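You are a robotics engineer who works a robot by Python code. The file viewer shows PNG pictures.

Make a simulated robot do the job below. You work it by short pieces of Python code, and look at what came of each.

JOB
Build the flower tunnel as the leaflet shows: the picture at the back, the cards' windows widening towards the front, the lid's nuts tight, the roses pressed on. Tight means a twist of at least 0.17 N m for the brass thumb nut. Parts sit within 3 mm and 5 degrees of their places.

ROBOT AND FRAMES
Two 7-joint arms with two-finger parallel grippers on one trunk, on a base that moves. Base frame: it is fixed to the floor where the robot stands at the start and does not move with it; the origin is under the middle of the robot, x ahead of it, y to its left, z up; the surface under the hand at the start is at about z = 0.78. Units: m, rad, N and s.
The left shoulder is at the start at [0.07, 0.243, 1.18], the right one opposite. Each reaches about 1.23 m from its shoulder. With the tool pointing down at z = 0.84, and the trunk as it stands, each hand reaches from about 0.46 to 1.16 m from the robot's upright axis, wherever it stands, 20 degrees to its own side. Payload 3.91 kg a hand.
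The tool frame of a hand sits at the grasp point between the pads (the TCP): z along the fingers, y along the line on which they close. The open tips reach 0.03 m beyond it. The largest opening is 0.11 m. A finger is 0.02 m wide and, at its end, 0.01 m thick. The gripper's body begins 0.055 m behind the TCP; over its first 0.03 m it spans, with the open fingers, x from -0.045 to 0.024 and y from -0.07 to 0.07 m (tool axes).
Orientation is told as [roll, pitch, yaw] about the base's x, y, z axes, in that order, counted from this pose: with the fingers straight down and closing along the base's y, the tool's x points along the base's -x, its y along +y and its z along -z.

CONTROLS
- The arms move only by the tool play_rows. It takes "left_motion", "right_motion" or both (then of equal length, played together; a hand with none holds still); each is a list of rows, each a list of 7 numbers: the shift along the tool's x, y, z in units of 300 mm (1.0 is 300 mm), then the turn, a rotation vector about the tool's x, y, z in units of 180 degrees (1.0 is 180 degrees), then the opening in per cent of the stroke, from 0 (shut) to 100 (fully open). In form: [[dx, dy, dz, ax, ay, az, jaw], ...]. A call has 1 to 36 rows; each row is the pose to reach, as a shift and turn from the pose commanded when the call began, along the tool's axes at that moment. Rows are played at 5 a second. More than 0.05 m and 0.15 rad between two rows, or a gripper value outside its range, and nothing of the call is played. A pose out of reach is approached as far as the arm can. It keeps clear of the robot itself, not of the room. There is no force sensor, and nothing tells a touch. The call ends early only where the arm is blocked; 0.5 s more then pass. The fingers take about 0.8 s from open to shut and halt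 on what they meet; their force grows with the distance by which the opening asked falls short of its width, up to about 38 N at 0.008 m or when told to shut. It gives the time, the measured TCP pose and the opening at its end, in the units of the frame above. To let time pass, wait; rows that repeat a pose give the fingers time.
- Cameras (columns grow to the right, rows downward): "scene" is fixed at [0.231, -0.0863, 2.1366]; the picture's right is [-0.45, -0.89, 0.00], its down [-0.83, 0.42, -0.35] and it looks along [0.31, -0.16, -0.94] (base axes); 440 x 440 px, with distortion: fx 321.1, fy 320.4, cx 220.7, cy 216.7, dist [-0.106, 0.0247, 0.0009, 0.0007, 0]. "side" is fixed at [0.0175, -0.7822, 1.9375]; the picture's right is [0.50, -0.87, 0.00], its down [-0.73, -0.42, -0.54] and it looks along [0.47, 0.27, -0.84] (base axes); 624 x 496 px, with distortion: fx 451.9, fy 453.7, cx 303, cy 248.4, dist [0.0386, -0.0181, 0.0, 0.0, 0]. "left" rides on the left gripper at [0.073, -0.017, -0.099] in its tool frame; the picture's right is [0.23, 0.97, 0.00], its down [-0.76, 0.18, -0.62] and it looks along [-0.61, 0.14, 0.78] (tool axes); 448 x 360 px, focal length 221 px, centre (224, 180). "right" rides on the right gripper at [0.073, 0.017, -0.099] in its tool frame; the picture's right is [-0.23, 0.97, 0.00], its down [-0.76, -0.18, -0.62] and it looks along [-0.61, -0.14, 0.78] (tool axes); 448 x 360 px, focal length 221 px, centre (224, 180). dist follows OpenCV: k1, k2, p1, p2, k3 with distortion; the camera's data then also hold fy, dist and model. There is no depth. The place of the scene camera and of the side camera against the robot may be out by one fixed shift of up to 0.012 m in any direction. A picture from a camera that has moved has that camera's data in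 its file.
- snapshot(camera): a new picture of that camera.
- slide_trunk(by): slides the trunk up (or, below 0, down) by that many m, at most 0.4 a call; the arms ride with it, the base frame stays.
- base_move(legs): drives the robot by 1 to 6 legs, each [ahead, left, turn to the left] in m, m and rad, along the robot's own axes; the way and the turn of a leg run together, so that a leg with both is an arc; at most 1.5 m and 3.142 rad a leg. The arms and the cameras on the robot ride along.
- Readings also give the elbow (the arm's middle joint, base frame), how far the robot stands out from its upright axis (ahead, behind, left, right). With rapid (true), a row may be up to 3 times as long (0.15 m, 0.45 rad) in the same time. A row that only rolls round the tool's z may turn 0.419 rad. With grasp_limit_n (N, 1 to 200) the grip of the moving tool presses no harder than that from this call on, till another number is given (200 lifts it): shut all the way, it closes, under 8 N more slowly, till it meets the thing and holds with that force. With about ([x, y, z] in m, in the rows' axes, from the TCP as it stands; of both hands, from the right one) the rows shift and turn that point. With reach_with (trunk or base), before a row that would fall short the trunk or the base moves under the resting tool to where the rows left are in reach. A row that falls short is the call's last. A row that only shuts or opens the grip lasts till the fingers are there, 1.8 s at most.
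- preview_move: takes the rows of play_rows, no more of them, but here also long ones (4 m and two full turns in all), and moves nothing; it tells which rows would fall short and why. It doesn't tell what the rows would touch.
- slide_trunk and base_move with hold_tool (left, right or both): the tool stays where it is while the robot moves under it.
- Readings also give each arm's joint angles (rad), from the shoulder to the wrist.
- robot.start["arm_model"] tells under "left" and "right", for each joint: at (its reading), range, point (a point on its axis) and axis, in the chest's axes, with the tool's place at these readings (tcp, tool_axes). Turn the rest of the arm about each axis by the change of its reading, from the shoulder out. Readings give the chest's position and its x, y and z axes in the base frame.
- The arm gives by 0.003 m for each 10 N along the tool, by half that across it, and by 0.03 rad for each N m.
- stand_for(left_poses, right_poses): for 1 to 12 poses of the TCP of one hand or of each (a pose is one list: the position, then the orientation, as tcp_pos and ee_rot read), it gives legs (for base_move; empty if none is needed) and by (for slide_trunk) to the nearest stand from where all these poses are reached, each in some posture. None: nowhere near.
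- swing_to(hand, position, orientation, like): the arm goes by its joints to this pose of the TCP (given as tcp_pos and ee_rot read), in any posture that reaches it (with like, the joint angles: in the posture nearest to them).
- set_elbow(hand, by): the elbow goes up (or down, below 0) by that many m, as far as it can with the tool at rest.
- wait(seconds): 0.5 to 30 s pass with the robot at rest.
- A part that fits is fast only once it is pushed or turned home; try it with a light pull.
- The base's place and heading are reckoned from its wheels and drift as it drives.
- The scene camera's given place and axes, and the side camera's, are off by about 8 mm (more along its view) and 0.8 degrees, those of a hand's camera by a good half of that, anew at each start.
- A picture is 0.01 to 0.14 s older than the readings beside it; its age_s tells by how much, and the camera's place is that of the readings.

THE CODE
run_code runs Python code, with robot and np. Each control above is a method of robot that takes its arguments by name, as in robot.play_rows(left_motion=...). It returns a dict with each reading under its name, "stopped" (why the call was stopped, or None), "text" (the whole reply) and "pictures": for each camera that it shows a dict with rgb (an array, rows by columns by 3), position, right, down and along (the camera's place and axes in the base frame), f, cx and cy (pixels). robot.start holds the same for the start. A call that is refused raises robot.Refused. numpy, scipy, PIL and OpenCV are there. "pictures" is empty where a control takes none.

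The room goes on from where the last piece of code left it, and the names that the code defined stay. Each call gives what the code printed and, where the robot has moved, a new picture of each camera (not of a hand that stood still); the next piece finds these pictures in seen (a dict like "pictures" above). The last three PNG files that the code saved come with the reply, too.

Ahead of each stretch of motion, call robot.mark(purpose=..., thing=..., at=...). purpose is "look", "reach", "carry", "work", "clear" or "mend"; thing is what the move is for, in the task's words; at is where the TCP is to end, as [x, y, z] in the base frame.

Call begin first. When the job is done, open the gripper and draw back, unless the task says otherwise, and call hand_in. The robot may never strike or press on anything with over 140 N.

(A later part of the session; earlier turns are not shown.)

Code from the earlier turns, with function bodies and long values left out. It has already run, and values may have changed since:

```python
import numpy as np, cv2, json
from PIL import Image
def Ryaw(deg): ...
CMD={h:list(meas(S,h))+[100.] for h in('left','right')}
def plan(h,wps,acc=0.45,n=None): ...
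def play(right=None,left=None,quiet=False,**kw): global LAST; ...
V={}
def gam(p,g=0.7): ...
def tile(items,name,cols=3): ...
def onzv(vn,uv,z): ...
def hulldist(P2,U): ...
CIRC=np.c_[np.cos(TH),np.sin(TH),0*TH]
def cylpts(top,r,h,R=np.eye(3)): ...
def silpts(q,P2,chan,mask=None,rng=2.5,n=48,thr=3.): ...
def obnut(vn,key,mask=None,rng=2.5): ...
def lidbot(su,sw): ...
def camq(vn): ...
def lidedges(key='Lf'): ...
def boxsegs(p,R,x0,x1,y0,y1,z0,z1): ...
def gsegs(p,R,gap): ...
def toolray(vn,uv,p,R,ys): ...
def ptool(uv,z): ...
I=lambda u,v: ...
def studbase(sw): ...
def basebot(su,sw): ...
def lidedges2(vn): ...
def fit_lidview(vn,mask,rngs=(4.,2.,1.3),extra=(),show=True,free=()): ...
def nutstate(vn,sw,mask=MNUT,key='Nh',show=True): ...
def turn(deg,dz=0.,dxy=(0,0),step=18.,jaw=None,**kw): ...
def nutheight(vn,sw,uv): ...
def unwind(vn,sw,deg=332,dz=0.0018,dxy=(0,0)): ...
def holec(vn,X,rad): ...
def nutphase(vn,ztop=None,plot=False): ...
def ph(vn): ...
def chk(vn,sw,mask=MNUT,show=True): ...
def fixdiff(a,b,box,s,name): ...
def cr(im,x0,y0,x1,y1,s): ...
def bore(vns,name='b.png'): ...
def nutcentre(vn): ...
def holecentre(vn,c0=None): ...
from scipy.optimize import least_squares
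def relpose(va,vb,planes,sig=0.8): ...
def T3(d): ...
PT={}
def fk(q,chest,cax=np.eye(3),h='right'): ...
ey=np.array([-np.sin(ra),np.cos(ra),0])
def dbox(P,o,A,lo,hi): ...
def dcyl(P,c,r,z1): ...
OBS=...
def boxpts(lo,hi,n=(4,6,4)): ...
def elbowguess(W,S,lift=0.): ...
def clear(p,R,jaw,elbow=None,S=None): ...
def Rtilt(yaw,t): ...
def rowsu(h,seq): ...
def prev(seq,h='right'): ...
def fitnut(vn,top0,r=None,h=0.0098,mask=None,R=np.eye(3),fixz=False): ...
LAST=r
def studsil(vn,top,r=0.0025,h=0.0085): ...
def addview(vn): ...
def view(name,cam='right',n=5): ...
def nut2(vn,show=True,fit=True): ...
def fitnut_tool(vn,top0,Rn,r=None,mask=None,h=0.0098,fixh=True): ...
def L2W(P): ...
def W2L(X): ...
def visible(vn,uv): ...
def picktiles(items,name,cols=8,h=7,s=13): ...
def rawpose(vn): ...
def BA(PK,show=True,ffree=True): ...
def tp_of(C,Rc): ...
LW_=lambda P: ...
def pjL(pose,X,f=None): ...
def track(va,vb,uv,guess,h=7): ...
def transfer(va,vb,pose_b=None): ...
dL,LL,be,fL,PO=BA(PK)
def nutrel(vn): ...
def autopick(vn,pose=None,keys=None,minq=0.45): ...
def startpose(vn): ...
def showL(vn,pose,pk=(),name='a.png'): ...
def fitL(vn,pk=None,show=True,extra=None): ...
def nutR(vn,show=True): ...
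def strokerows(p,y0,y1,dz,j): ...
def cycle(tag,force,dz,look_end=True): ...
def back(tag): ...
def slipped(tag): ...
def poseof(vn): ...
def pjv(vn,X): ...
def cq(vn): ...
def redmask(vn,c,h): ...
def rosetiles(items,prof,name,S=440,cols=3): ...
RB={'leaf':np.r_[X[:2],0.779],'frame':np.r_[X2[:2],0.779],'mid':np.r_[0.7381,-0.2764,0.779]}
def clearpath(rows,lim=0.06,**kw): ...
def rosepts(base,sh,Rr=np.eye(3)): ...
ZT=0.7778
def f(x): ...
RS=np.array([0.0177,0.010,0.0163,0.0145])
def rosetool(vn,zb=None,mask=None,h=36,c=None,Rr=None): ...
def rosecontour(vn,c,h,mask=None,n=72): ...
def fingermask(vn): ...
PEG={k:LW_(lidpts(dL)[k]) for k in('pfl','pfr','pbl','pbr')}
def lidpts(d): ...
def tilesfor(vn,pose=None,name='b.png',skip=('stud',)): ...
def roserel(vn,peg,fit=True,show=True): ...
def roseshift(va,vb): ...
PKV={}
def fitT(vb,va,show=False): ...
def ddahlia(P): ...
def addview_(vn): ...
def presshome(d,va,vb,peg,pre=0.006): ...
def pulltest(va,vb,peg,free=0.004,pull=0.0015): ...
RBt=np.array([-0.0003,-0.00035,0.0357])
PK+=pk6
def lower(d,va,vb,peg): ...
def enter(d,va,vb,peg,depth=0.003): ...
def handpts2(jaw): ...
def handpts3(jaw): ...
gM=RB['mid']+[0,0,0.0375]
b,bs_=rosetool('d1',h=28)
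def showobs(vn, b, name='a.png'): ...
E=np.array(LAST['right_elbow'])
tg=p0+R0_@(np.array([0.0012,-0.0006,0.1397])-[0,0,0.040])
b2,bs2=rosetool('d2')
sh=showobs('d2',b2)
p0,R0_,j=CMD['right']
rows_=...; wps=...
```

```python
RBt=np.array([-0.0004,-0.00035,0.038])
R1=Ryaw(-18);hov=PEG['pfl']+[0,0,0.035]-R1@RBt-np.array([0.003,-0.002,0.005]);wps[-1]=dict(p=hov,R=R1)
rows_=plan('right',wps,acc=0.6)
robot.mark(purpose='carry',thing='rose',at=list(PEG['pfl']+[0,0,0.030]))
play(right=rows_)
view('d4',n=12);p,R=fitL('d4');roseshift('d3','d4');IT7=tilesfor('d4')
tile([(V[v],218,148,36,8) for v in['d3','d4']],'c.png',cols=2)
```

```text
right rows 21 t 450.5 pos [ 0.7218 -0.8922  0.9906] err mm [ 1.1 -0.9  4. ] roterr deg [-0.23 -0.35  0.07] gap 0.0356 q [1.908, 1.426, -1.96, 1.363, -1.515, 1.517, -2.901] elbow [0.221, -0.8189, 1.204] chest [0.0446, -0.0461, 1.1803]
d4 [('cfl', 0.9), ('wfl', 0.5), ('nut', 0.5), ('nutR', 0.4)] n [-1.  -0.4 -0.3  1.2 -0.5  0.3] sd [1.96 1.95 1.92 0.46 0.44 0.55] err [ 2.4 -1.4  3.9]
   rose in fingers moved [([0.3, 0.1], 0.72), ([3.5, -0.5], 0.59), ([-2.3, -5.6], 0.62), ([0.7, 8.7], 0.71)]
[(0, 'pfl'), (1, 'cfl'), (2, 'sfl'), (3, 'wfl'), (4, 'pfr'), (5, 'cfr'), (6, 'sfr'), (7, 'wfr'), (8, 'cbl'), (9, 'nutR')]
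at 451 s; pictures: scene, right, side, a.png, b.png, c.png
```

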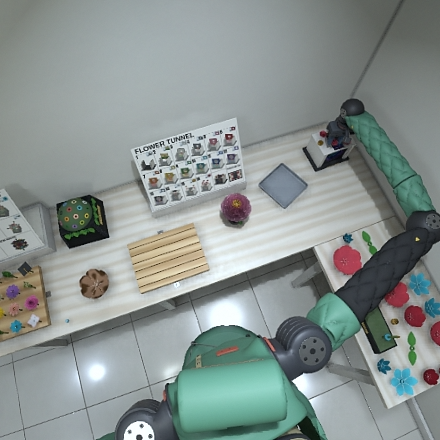

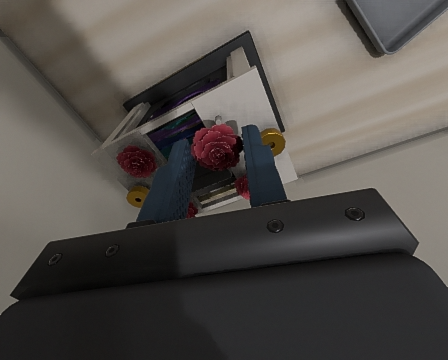

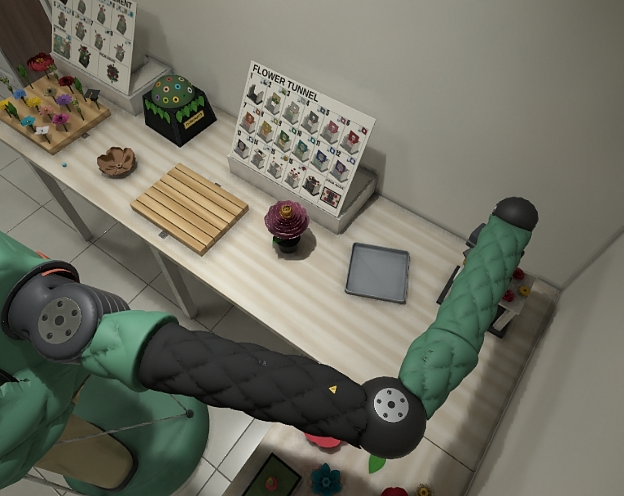

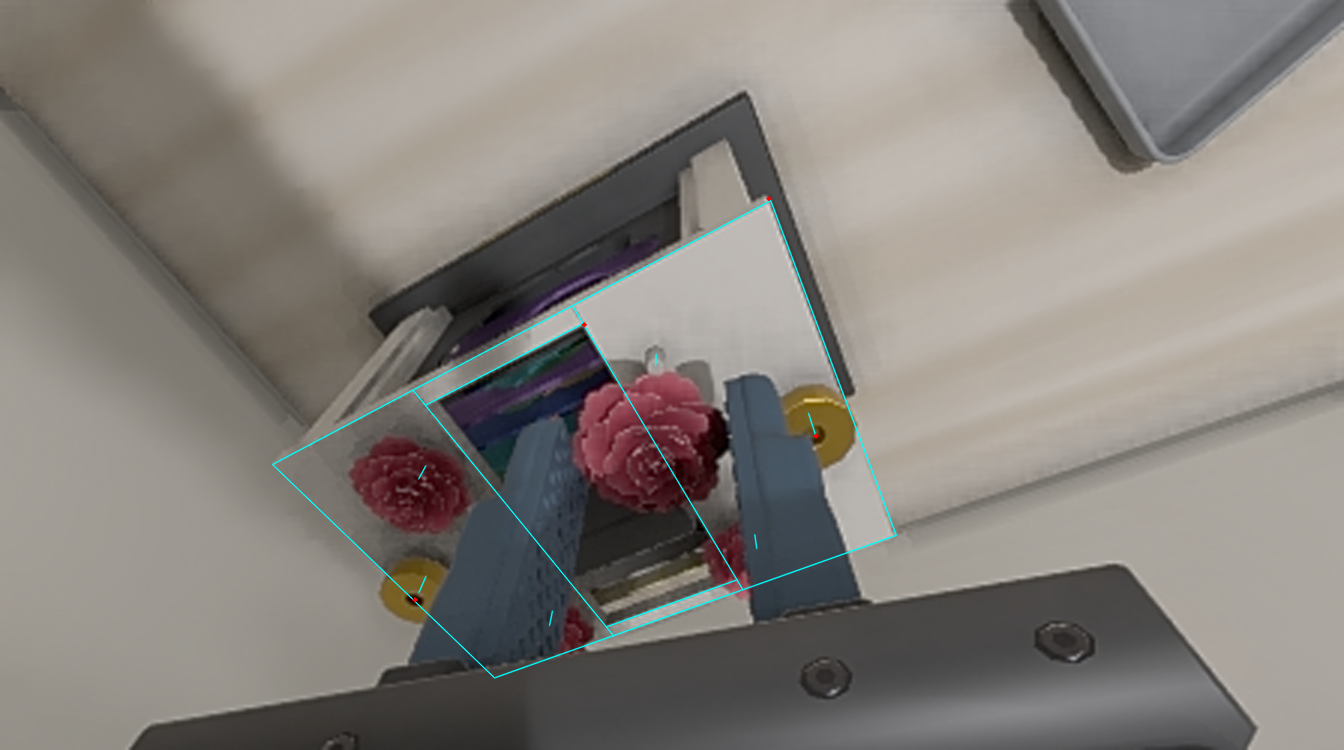

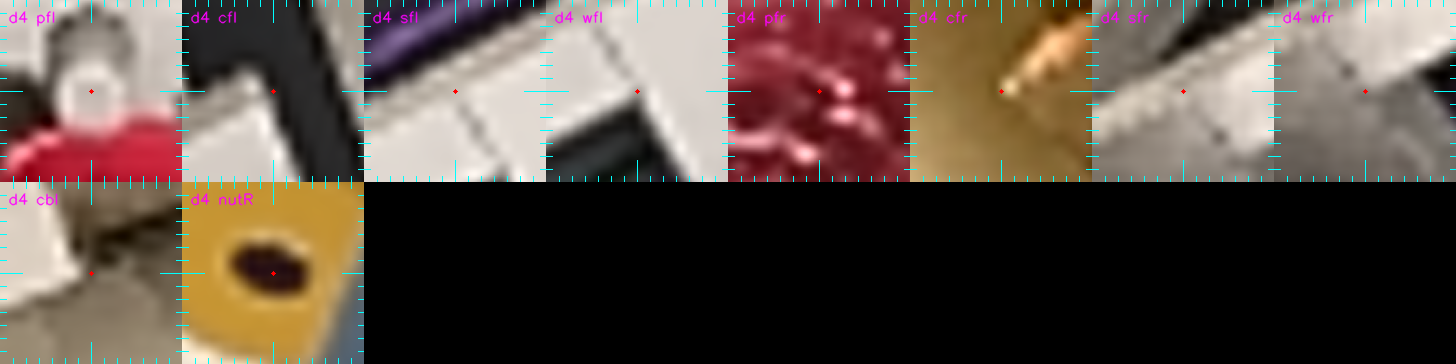

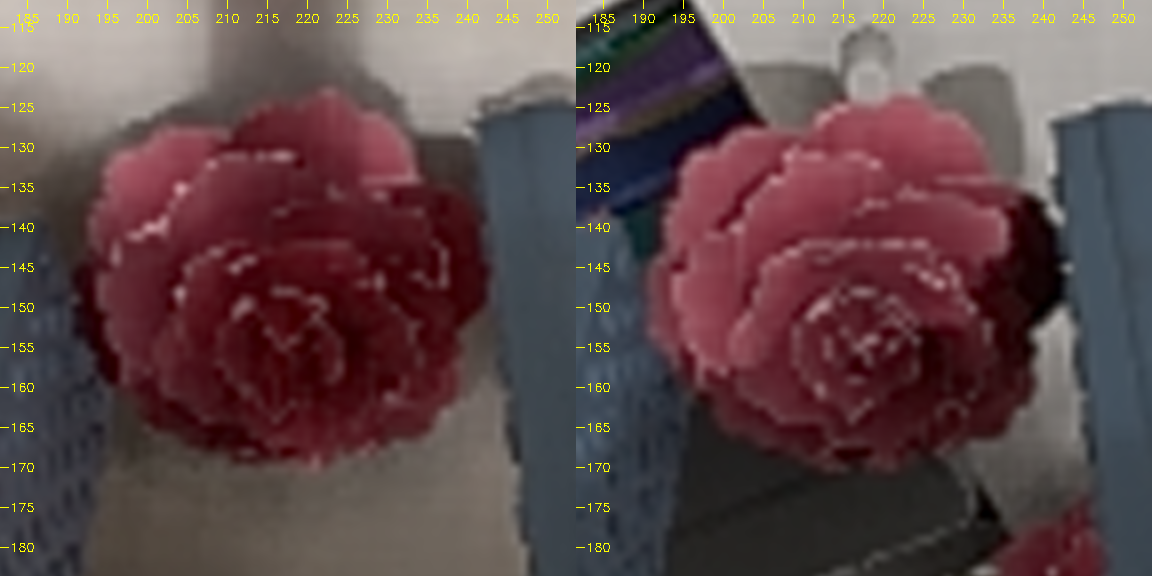

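```python
o7={0:(0,5),1:(-5,13),2:(1,5),3:(1,5),5:(0,2),6:(0,4),7:(1,1),8:(-6,4),9:(-3,-4)}
pk7=[(IT7[i][0],IT7[i][1],IT7[i][2]+np.array(o)/13.) for i,o in o7.items()]
fitL('d4',pk7,show=False);PK+=pk7;PKV['d4']=pk7
d=roserel('d4','pfl',fit=False)
d=lower(d+[0,0,-0.0005],'d4','d5','pfl');IT8=tilesfor('d5')
```

```text
d4 [('pfl', 0.1), ('cfl', 0.3), ('sfl', 0.1), ('wfl', 0.1), ('cfr', 0.1), ('sfr', 0.1), ('wfr', 0.1), ('cbl', 0.1), ('nutR', 0.3)] n [-0.5 -0.5  2.   0.7 -0.3  0.7] sd [1.71 1.79 1.31 0.36 0.36 0.37] err [ 1.9 -1.   4.4]
   rose base - peg top [-0.86  0.85 34.4 ] axis [-0.58 -0.07]
right rows 4 t 451.5 pos [ 0.7235 -0.8932  0.96  ] err mm [ 1.6 -1.1  4.3] roterr deg [ 0.1  -0.24  0.01] gap 0.0356 q [1.862, 1.417, -1.967, 1.351, -1.503, 1.473, -2.906] elbow [0.228, -0.8169, 1.2031] chest [0.0448, -0.0462, 1.1803]
d5 [('cfl', 0.3), ('sfl', 1.4), ('wfl', 0.1), ('sfr', 2.8), ('wfr', 0.5), ('nut', 0.5)] n [-1.5  0.1  1.   1.1 -0.6  0.8] sd [2.19 1.94 1.98 0.36 0.39 0.46] err [ 1.9 -1.2  5.4]
   rose base - peg top [-0.02 -0.03  4.51] axis [-0.18 -0.25]
   rose in fingers moved [([-0.1, -0.0], 0.2), ([-0.0, -0.0], 0.11), ([-0.2, -0.0], 0.28), ([-0.0, -0.0], 0.6)]
[(0, 'cfl'), (1, 'sfl'), (2, 'wfl'), (3, 'pfr'), (4, 'cfr'), (5, 'sfr'), (6, 'wfr'), (7, 'nut'), (8, 'nutR')]
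at 452 s; pictures: scene, right, side, a.png, b.png
```

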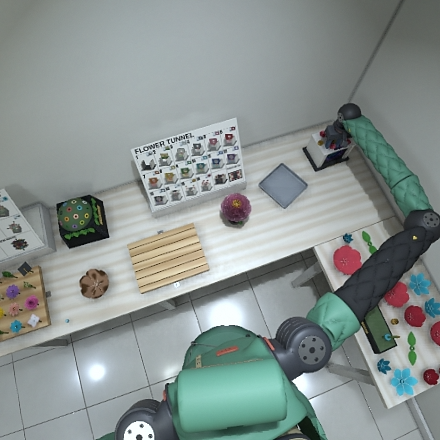

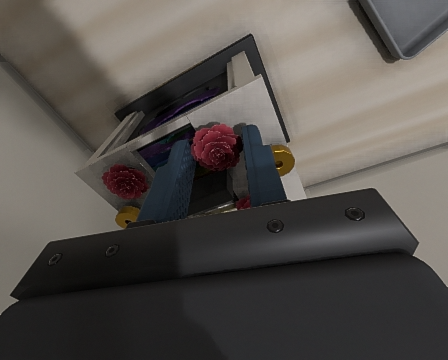

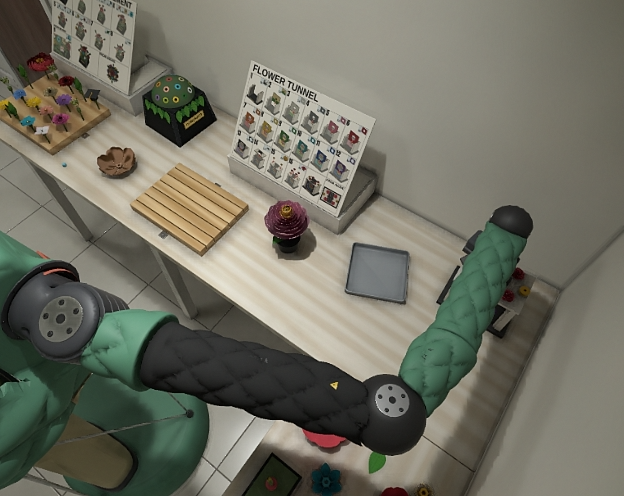

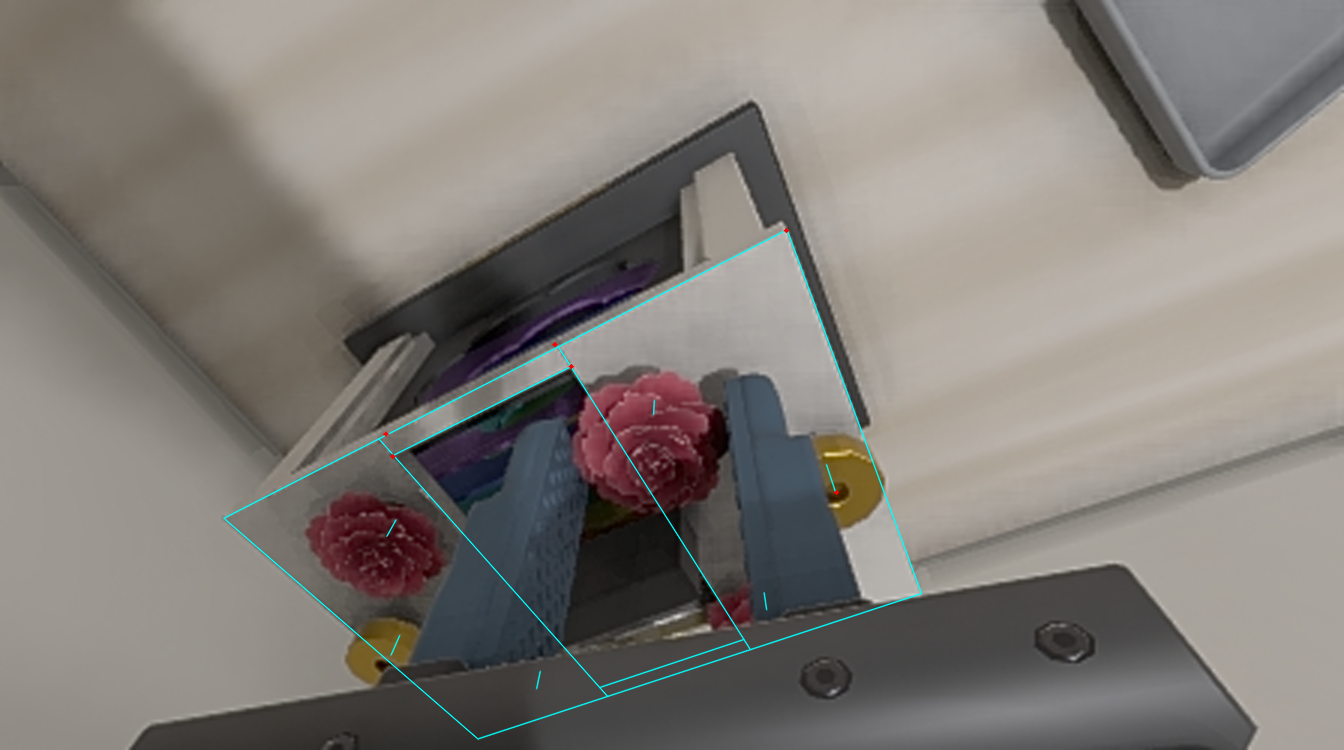

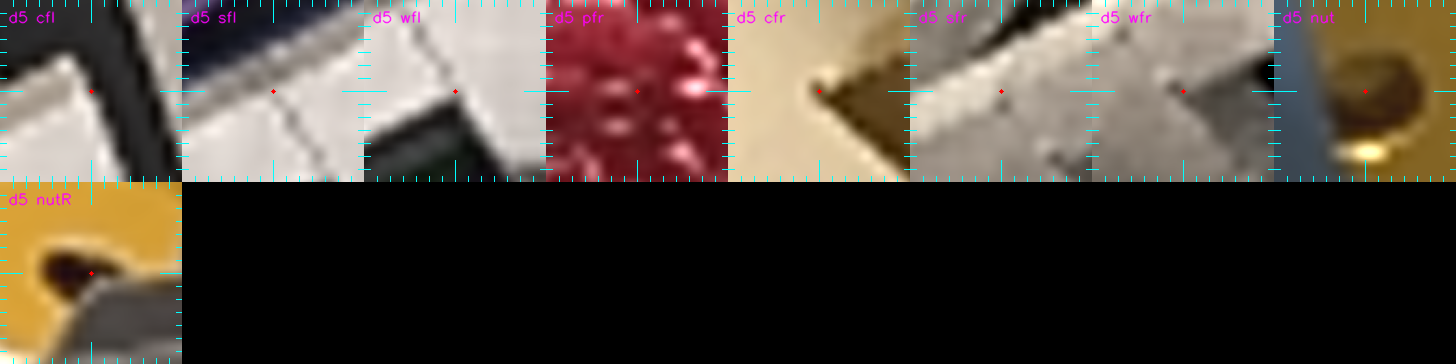

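```python
o8={0:(-2,1),1:(-2,0),2:(1,1),4:(-4,-1),5:(-4,3),6:(-3,2),7:(5,6),8:(-5,2)}
pk8=[(IT8[i][0],IT8[i][1],IT8[i][2]+np.array(o)/13.) for i,o in o8.items()]
fitL('d5',pk8,show=False);PKV['d5']=[x for x in pk8 if x[1] not in('nutR','nut','sfr')];d=roserel('d5','pfl',fit=False)
robot.mark(purpose='work',thing='rose',at=list(PEG['pfl']+[0,0,0.030]))
d=enter(d,'d5','d6','pfl')
if d[2]<-0.002: d=presshome(d,'d6','d7','pfl')
```

```text
d5 [('cfl', 0.3), ('sfl', 0.1), ('wfl', 0.2), ('cfr', 0.2), ('sfr', 0.1), ('wfr', 0.0), ('nut', 0.4), ('nutR', 0.2)] n [-1.5 -0.   1.6  1.2 -0.6  0.4] sd [1.87 1.87 1.32 0.33 0.32 0.36] err [ 2.  -1.2  5. ]
   rose base - peg top [ 0.05 -0.06  4.09] axis [-0.19 -0.25]
right rows 4 t 452.6 pos [ 0.725  -0.8935  0.9528] err mm [ 3.2 -1.5  4.2] roterr deg [ 0.1  -0.24  0.01] gap 0.0356 q [1.848, 1.415, -1.969, 1.347, -1.501, 1.459, -2.908] elbow [0.2271, -0.8188, 1.1979] chest [0.0447, -0.0462, 1.1802]
d5 [('cfl', 0.1), ('sfl', 0.1), ('wfl', 0.2), ('cfr', 0.2), ('wfr', 0.1)] n [-0.7 -0.5  1.4  1.1 -0.6  0.7] sd [1.84 1.99 1.5  0.35 0.32 0.4 ] err [ 1.9 -1.1  5.3]
d6 [('cfl', 0.3), ('sfl', 4.9), ('wfl', 0.3), ('cfr', 0.2), ('wfr', 0.1)] n [-0.1 -0.6  3.5  1.2 -0.6  1.4] sd [1.83 2.02 1.68 0.35 0.32 0.41] err [ 2.3 -1.7  5.1]
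   rose base - peg top [ 0.25 -0.38 -2.93] axis [-0.06 -0.49]
   rose in fingers moved [([-0.0, 0.0], 0.02), ([-0.0, 0.0], 0.02), ([-0.1, -0.0], 0.17), ([0.0, -0.1], 0.27)]
right rows 6 t 454.2 pos [ 0.7235 -0.8929  0.9479] err mm [ 1.7 -0.9  9.9] roterr deg [-0.59 -0.14  0.01] gap 0.0356 q [1.838, 1.412, -1.969, 1.346, -1.508, 1.45, -2.904] elbow [0.228, -0.8158, 1.201] chest [0.0435, -0.0448, 1.1802]
d6 [('cfl', 0.3), ('sfl', 4.9), ('wfl', 0.3), ('cfr', 0.2), ('wfr', 0.1)] n [-0.1 -0.6  3.5  1.2 -0.6  1.4] sd [1.83 2.02 1.68 0.35 0.32 0.41] err [ 2.3 -1.7  5.1]
d7 [('cfl', 0.3), ('sfl', 4.4), ('wfl', 0.4), ('cfr', 0.1), ('wfr', 0.2)] n [ 0.4 -0.4 -0.2  1.  -1.   0.5] sd [1.81 1.98 1.43 0.33 0.31 0.4 ] err [ 2.3 -1.6 11.8]
   rose base - peg top [ 0.25 -0.72 -6.78] axis [-0.08  0.18]
   rose in fingers moved [([0.0, 0.5], 0.5), ([0.1, 0.3], 0.35), ([0.3, 0.1], 0.36), ([-1.4, 4.5], 0.61)]
at 454 s; pictures: scene, right, side
```

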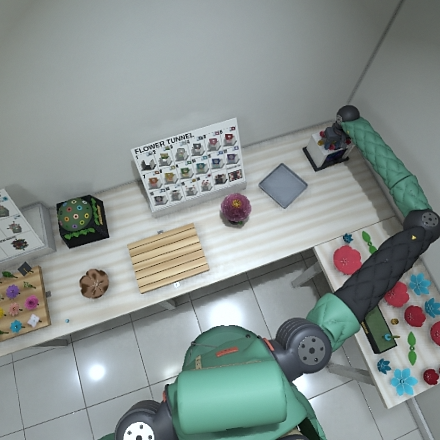

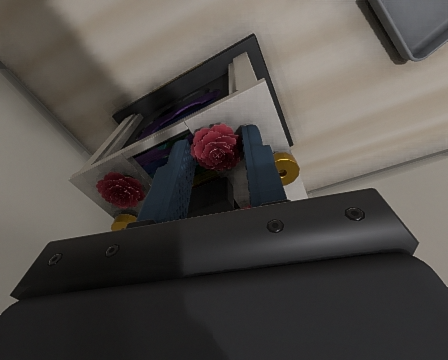

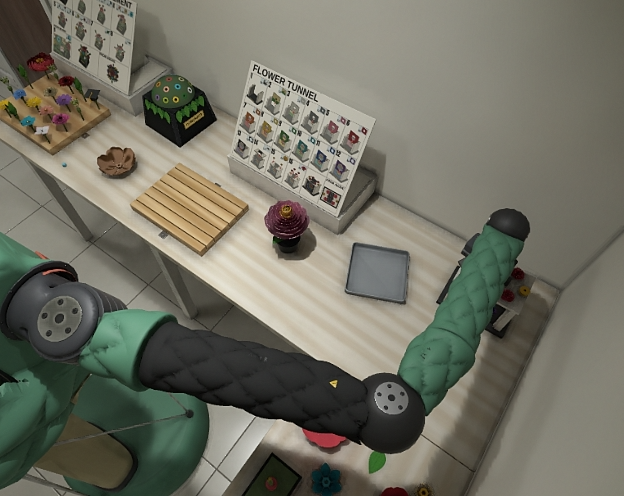

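```python
PKV['d7']=[x for x in PKV['d7'] if x[1]!='sfl']
d=pulltest('d7','d8','pfl',free=0.0049,pull=0.0018)
tile([(V[v],218,148,30,8) for v in['d6','d7','d8']],'a.png',cols=3)
```

```text
right rows 4 t 455.1 pos [ 0.7236 -0.893   0.948 ] err mm [ 1.8 -1.   1.3] roterr deg [-0.32 -0.05  0.01] gap 0.0356 q [1.84, 1.415, -1.963, 1.351, -1.51, 1.457, -2.902] elbow [0.2263, -0.8165, 1.1965] chest [0.0453, -0.0457, 1.1792]
d7 [('cfl', 0.2), ('wfl', 0.3), ('cfr', 0.1), ('wfr', 0.0)] n [-0.3 -0.4 -0.5  1.  -0.7  0.3] sd [1.79 1.98 1.46 0.34 0.3  0.37] err [ 2.3 -1.5 11.7]
d8 [('cfl', 0.2), ('wfl', 0.3), ('cfr', 0.2), ('wfr', 0.5)] n [-0.2 -0.4 -0.3  0.6 -0.9  0.9] sd [1.81 1.97 1.48 0.34 0.31 0.4 ] err [ 2.4 -1.6  3.4]
   rose base - peg top [ 0.24 -0.6  -6.87] axis [-0.08  0.22]
   rose base - peg top [ 0.16 -0.58 -6.5 ] axis [ 0.15 -0.06]
   rose in fingers moved [([-0.1, 0.0], 0.25), ([-0.1, 0.0], 0.12), ([-0.0, -0.0], 0.09), ([0.2, 0.0], 0.23)]
at 455 s; pictures: scene, side, a.png
```

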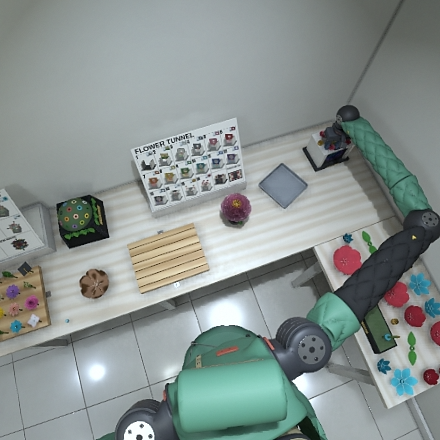

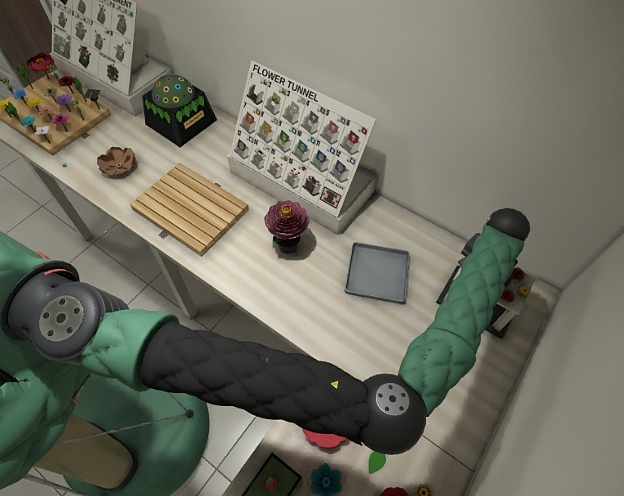

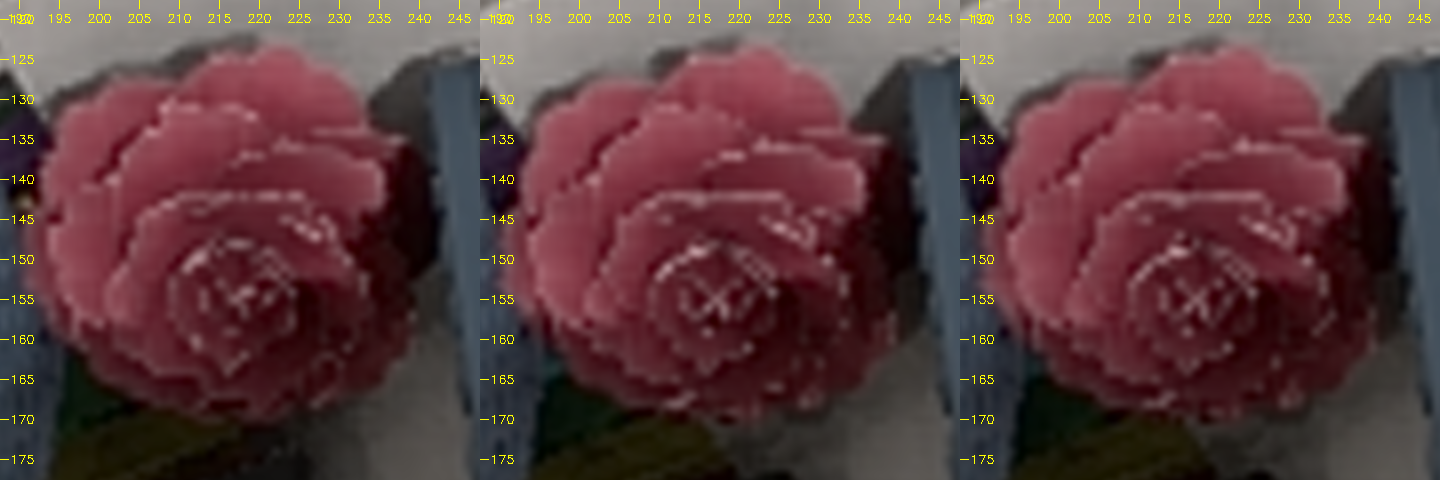

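```python
p0,R0_,_=CMD['right'];pe=np.array([0.55,-0.89,1.0])
robot.mark(purpose='clear',thing='flower tunnel',at=list(pe))
play(right=[(p0,R0_,42.)])
view('d9',n=12);fitT('d9','d8')
OBS['roseFL']=lambda P:dcyl(P,PEG['pfl'][:2],0.019,LL[3]+0.02)
wps=[dict(p=p0+[-0.003,0,0.06],v=0.16,r=0.03),dict(p=pe,R=Rtilt(-18,24),j=100.,ja=0.3,v=0.2)]
rows_=plan('right',wps,acc=0.55);print(len(rows_),clearpath(rows_[2:]));prev(rows_)
play(right=rows_)
view('e1',n=12);view('side11','side',12);view('scene11','scene',12)
Image.fromarray(cr(gam(V['e1']),110,20,340,230,5)).save('a.png')
tile([(V['side11'],490,292,55,7),(V['scene11'],331,147,35,11)],'b.png',cols=2)
```

```text
right rows 1 t 455.9 pos [ 0.7243 -0.8935  0.9506] err mm [ 2.5 -1.5  3.9] roterr deg [-0.28  0.06  0.01] gap 0.0466 q [1.84, 1.414, -1.962, 1.349, -1.508, 1.459, -2.904] elbow [0.2302, -0.8173, 1.1961] chest [0.0454, -0.0453, 1.1794]
d8 [('cfl', 0.2), ('wfl', 0.3), ('cfr', 0.2), ('wfr', 0.5)] n [-0.2 -0.4 -0.3  0.6 -0.9  0.9] sd [1.81 1.97 1.48 0.34 0.31 0.4 ] err [ 2.4 -1.6  3.4]
d9 [('cfl', 0.2), ('wfl', 0.3), ('cfr', 0.3), ('wfr', 0.1)] n [-0.8 -0.7  0.9  1.8 -0.5  2.3] sd [1.93 2.05 1.54 0.35 0.32 0.42] err [ 3.  -1.5  4.8]
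8 {'roseFR': (56, 'finger', 0), 'roseFL': (44, 'finger', 0)}
every row is in reach
right rows 8 t 458.7 pos [ 0.5502 -0.8912  1.0033] err mm [ 0.2 -1.2  3.3] roterr deg [-0.44  0.01 -0.35] gap 0.1099 q [1.993, 1.909, -1.871, 1.857, -1.798, 1.3, -2.855] elbow [-0.02, -0.8112, 1.1156] chest [0.043, -0.0454, 1.185]
at 459 s; pictures: scene, right, side, a.png, b.png
```

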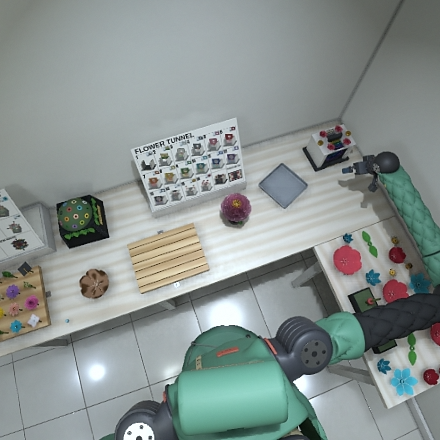

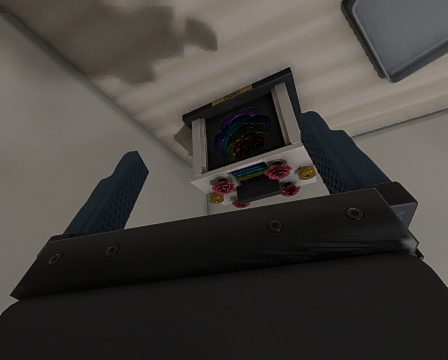

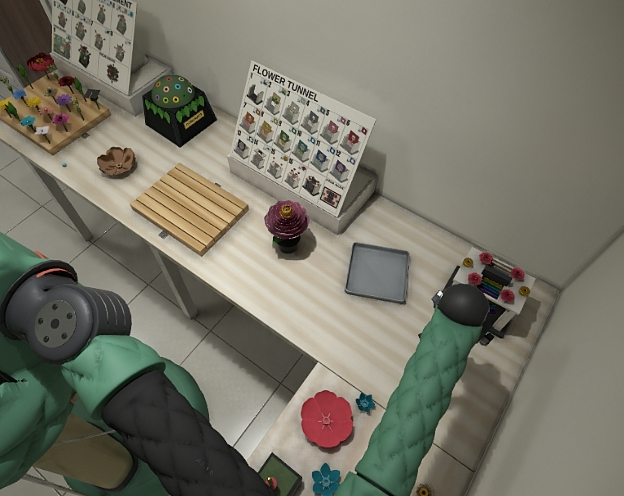

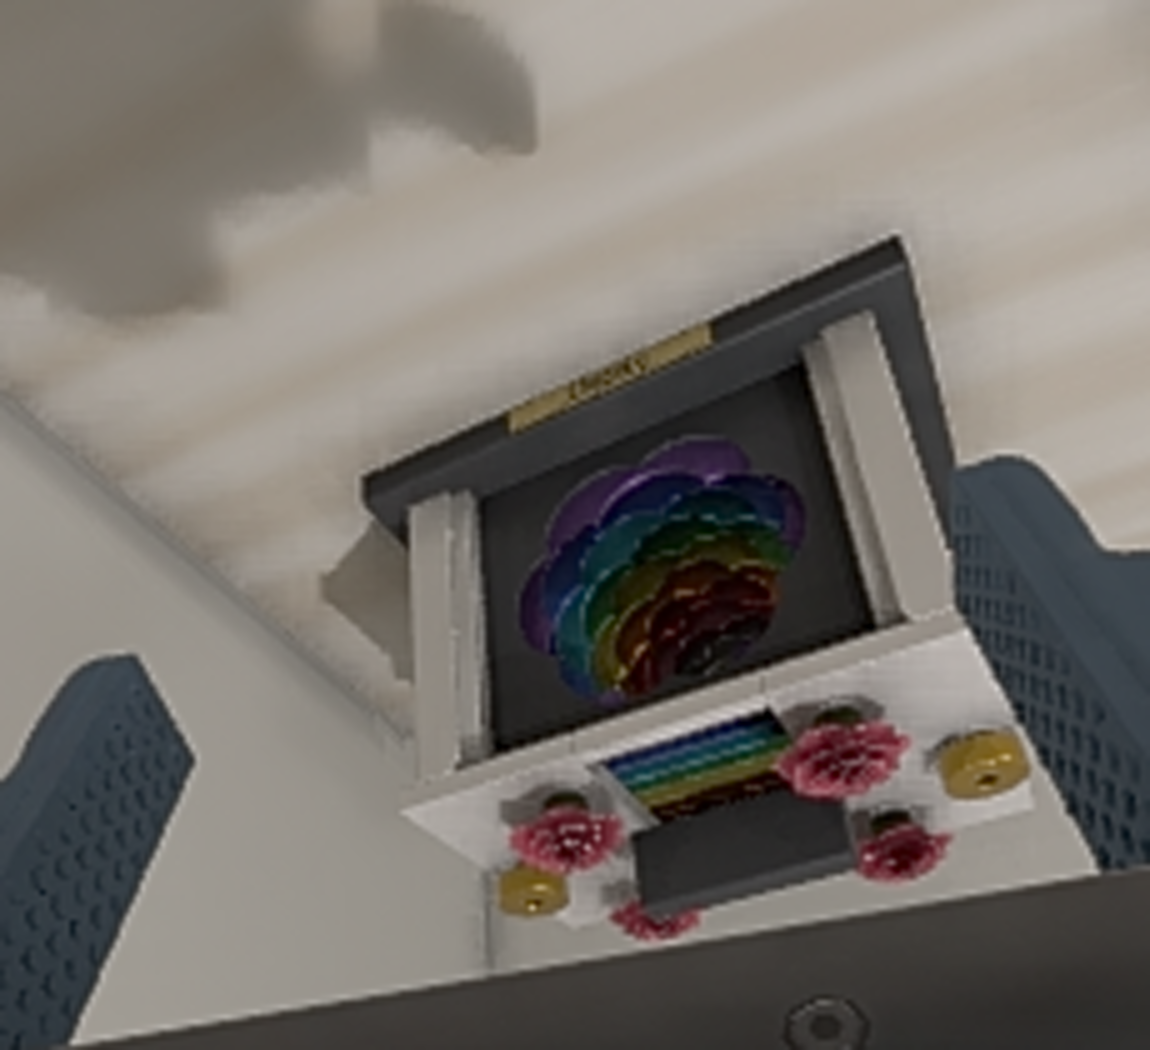

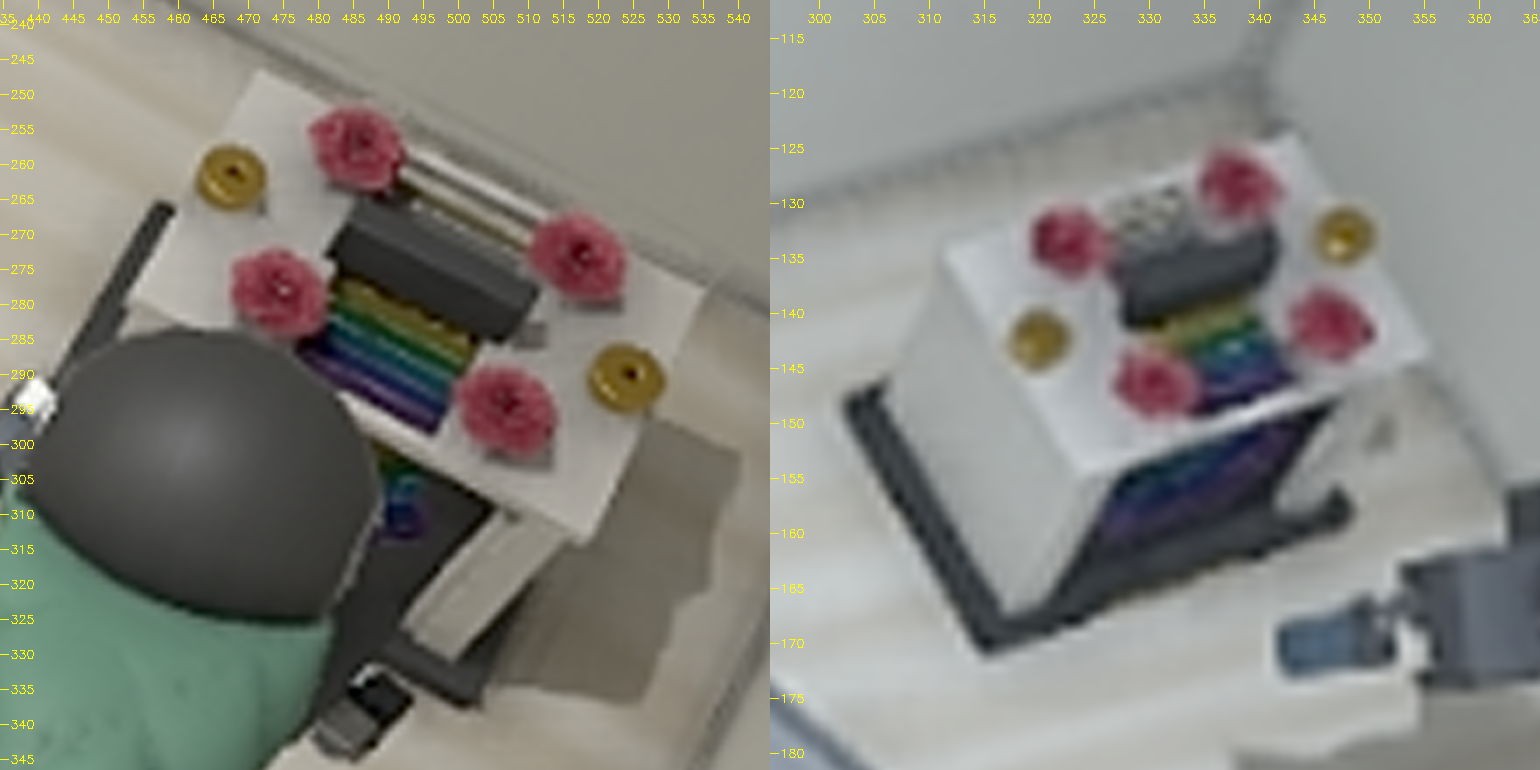

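```python
o=lidpts(dL);t5=lambda x,y:np.array([110+(x+.5)/5-.5,20+(y+.5)/5-.5])
pk=[('e1','cfr',t5(403,814)),('e1','cfl',t5(962,627)),('e1','nut',t5(988,779)),('e1','nutR',t5(533,906)),('e1','cbl',t5(1033,806)),('e1','wfl',t5(772,709)),('e1','wfr',t5(590,766))]
fitL('e1',pk,show=False)
ims=[]
for k in('pfr','pfl','pbl'):
    base=PEG[k]-[0,0,dL[2]];P=[pjL(PO['e1'],base+CIRC*r+[0,0,z]) for r,z in[(0.0073,0),RS[:2],RS[2:]]];c=pjL(PO['e1'],base+[0,0,0.008])[0];h=17;s=13
    M=np.array([[s,0,-(c[0]-h)*s],[0,s,-(c[1]-h)*s]]);im=cv2.warpAffine(gam(V['e1']),M,(2*h*s,2*h*s),flags=cv2.INTER_CUBIC)
    for p_,col in zip(P,[(0,255,0),(0,255,255),(255,255,0)]): cv2.polylines(im,[(np.c_[p_,np.ones(len(p_))]@M.T).astype(np.int32)],True,col,1)
    ims.append(im)
    U=rosecontour('e1',pjL(PO['e1'],base+[0,0,0.012])[0],17);f=lambda z:hulldist(pjL(PO['e1'],rosepts(base+[0,0,z[0]*1e-3],RS)),U)
    print(k,'height off seat %.1f mm'%least_squares(f,[0.],jac='3-point').x[0])
Image.fromarray(np.hstack(ims)).save('a.png')
def blend(a,b): return np.dstack([V[a]['f32'].mean(2),V[b]['f32'].mean(2),V[b]['f32'].mean(2)]).clip(0,255).astype(np.uint8)
Image.fromarray(cr(blend('side0','side11'),0,0,624,496,2)).save('b.png');Image.fromarray(cr(blend('scene0','scene11'),0,90,440,440,3)).save('c.png')
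```

```text
e1 [('cfr', 0.0), ('cfl', 5.3), ('nut', 0.5), ('nutR', 0.4), ('cbl', 0.4), ('wfl', 0.5), ('wfr', 1.2)] n [ 1.  -0.8 -0.1 -2.3  0.5  0.3] sd [1.75 1.76 1.95 0.82 0.72 0.64] err [-1.  -1.8  3.4]
pfr height off seat 1.4 mm
pfl height off seat 1.4 mm
pbl height off seat 1.9 mm
at 459 s; pictures: a.png, b.png, c.png
```

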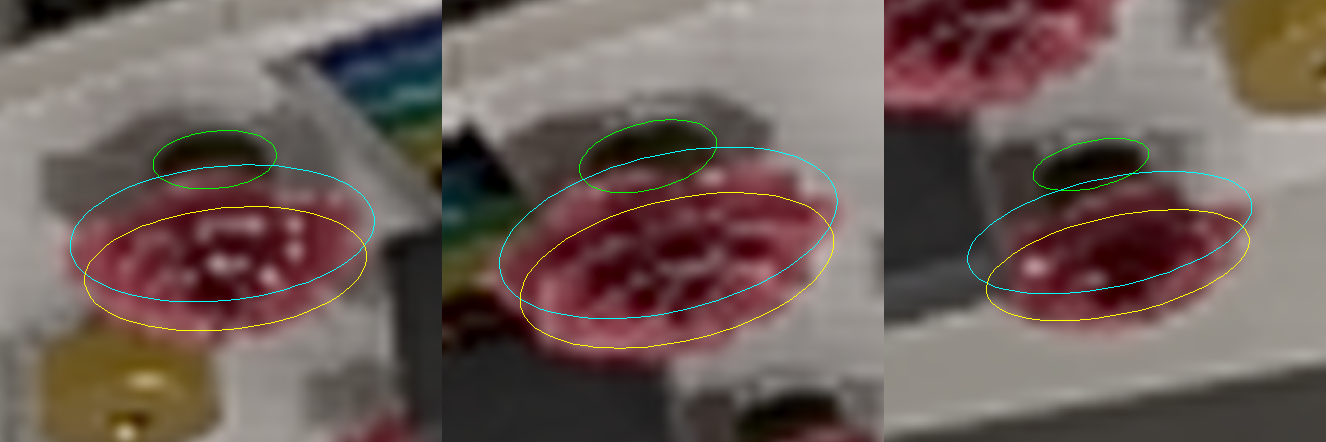

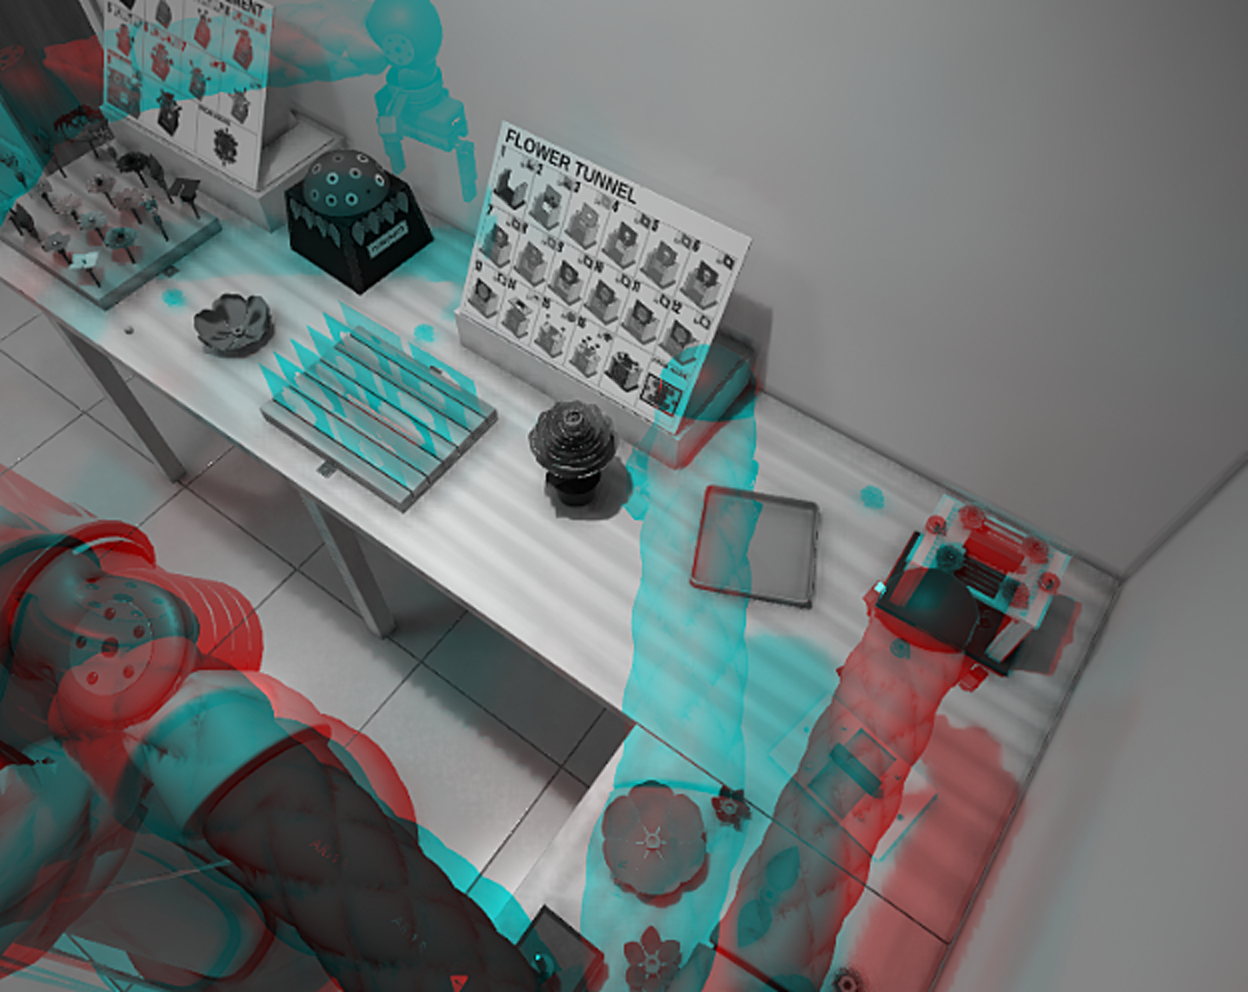

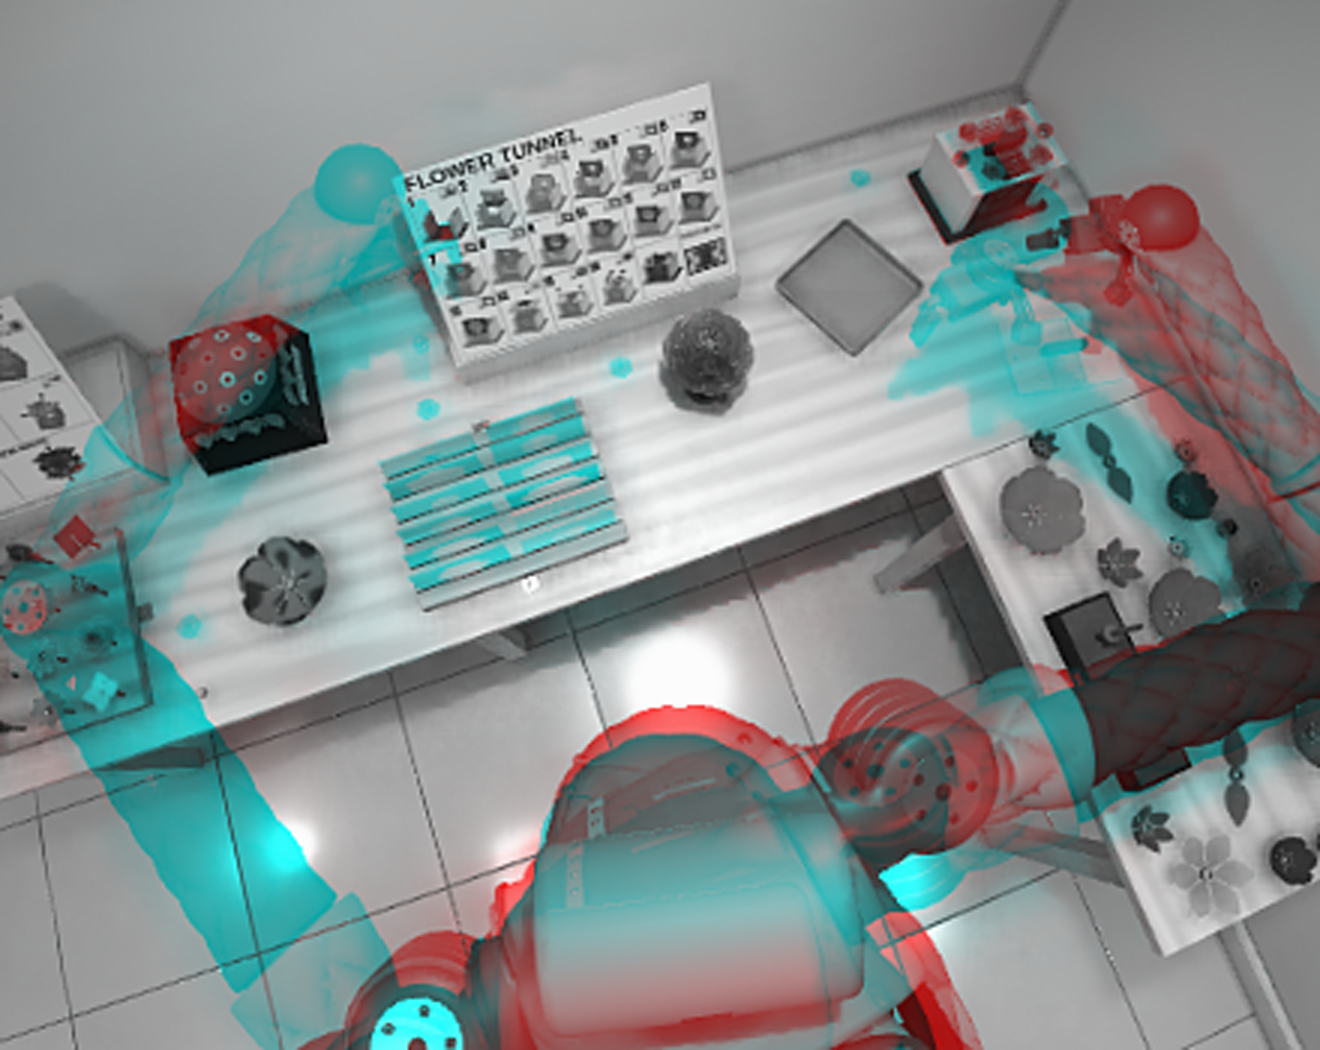

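```python
from PIL import Image
for cam in ["scene","side","right"]:
    r = robot.snapshot(camera=cam)
    im = Image.fromarray(np.asarray(r["pictures"][cam]["rgb"]).astype(np.uint8))
    im = im.resize((im.width*2, im.height*2), Image.LANCZOS)
    im.save(f"final_{cam}.png")
print(r["text"][:1500])
```

```text
taken
at 459 s; pictures: final_scene.png, final_side.png, final_right.png
```

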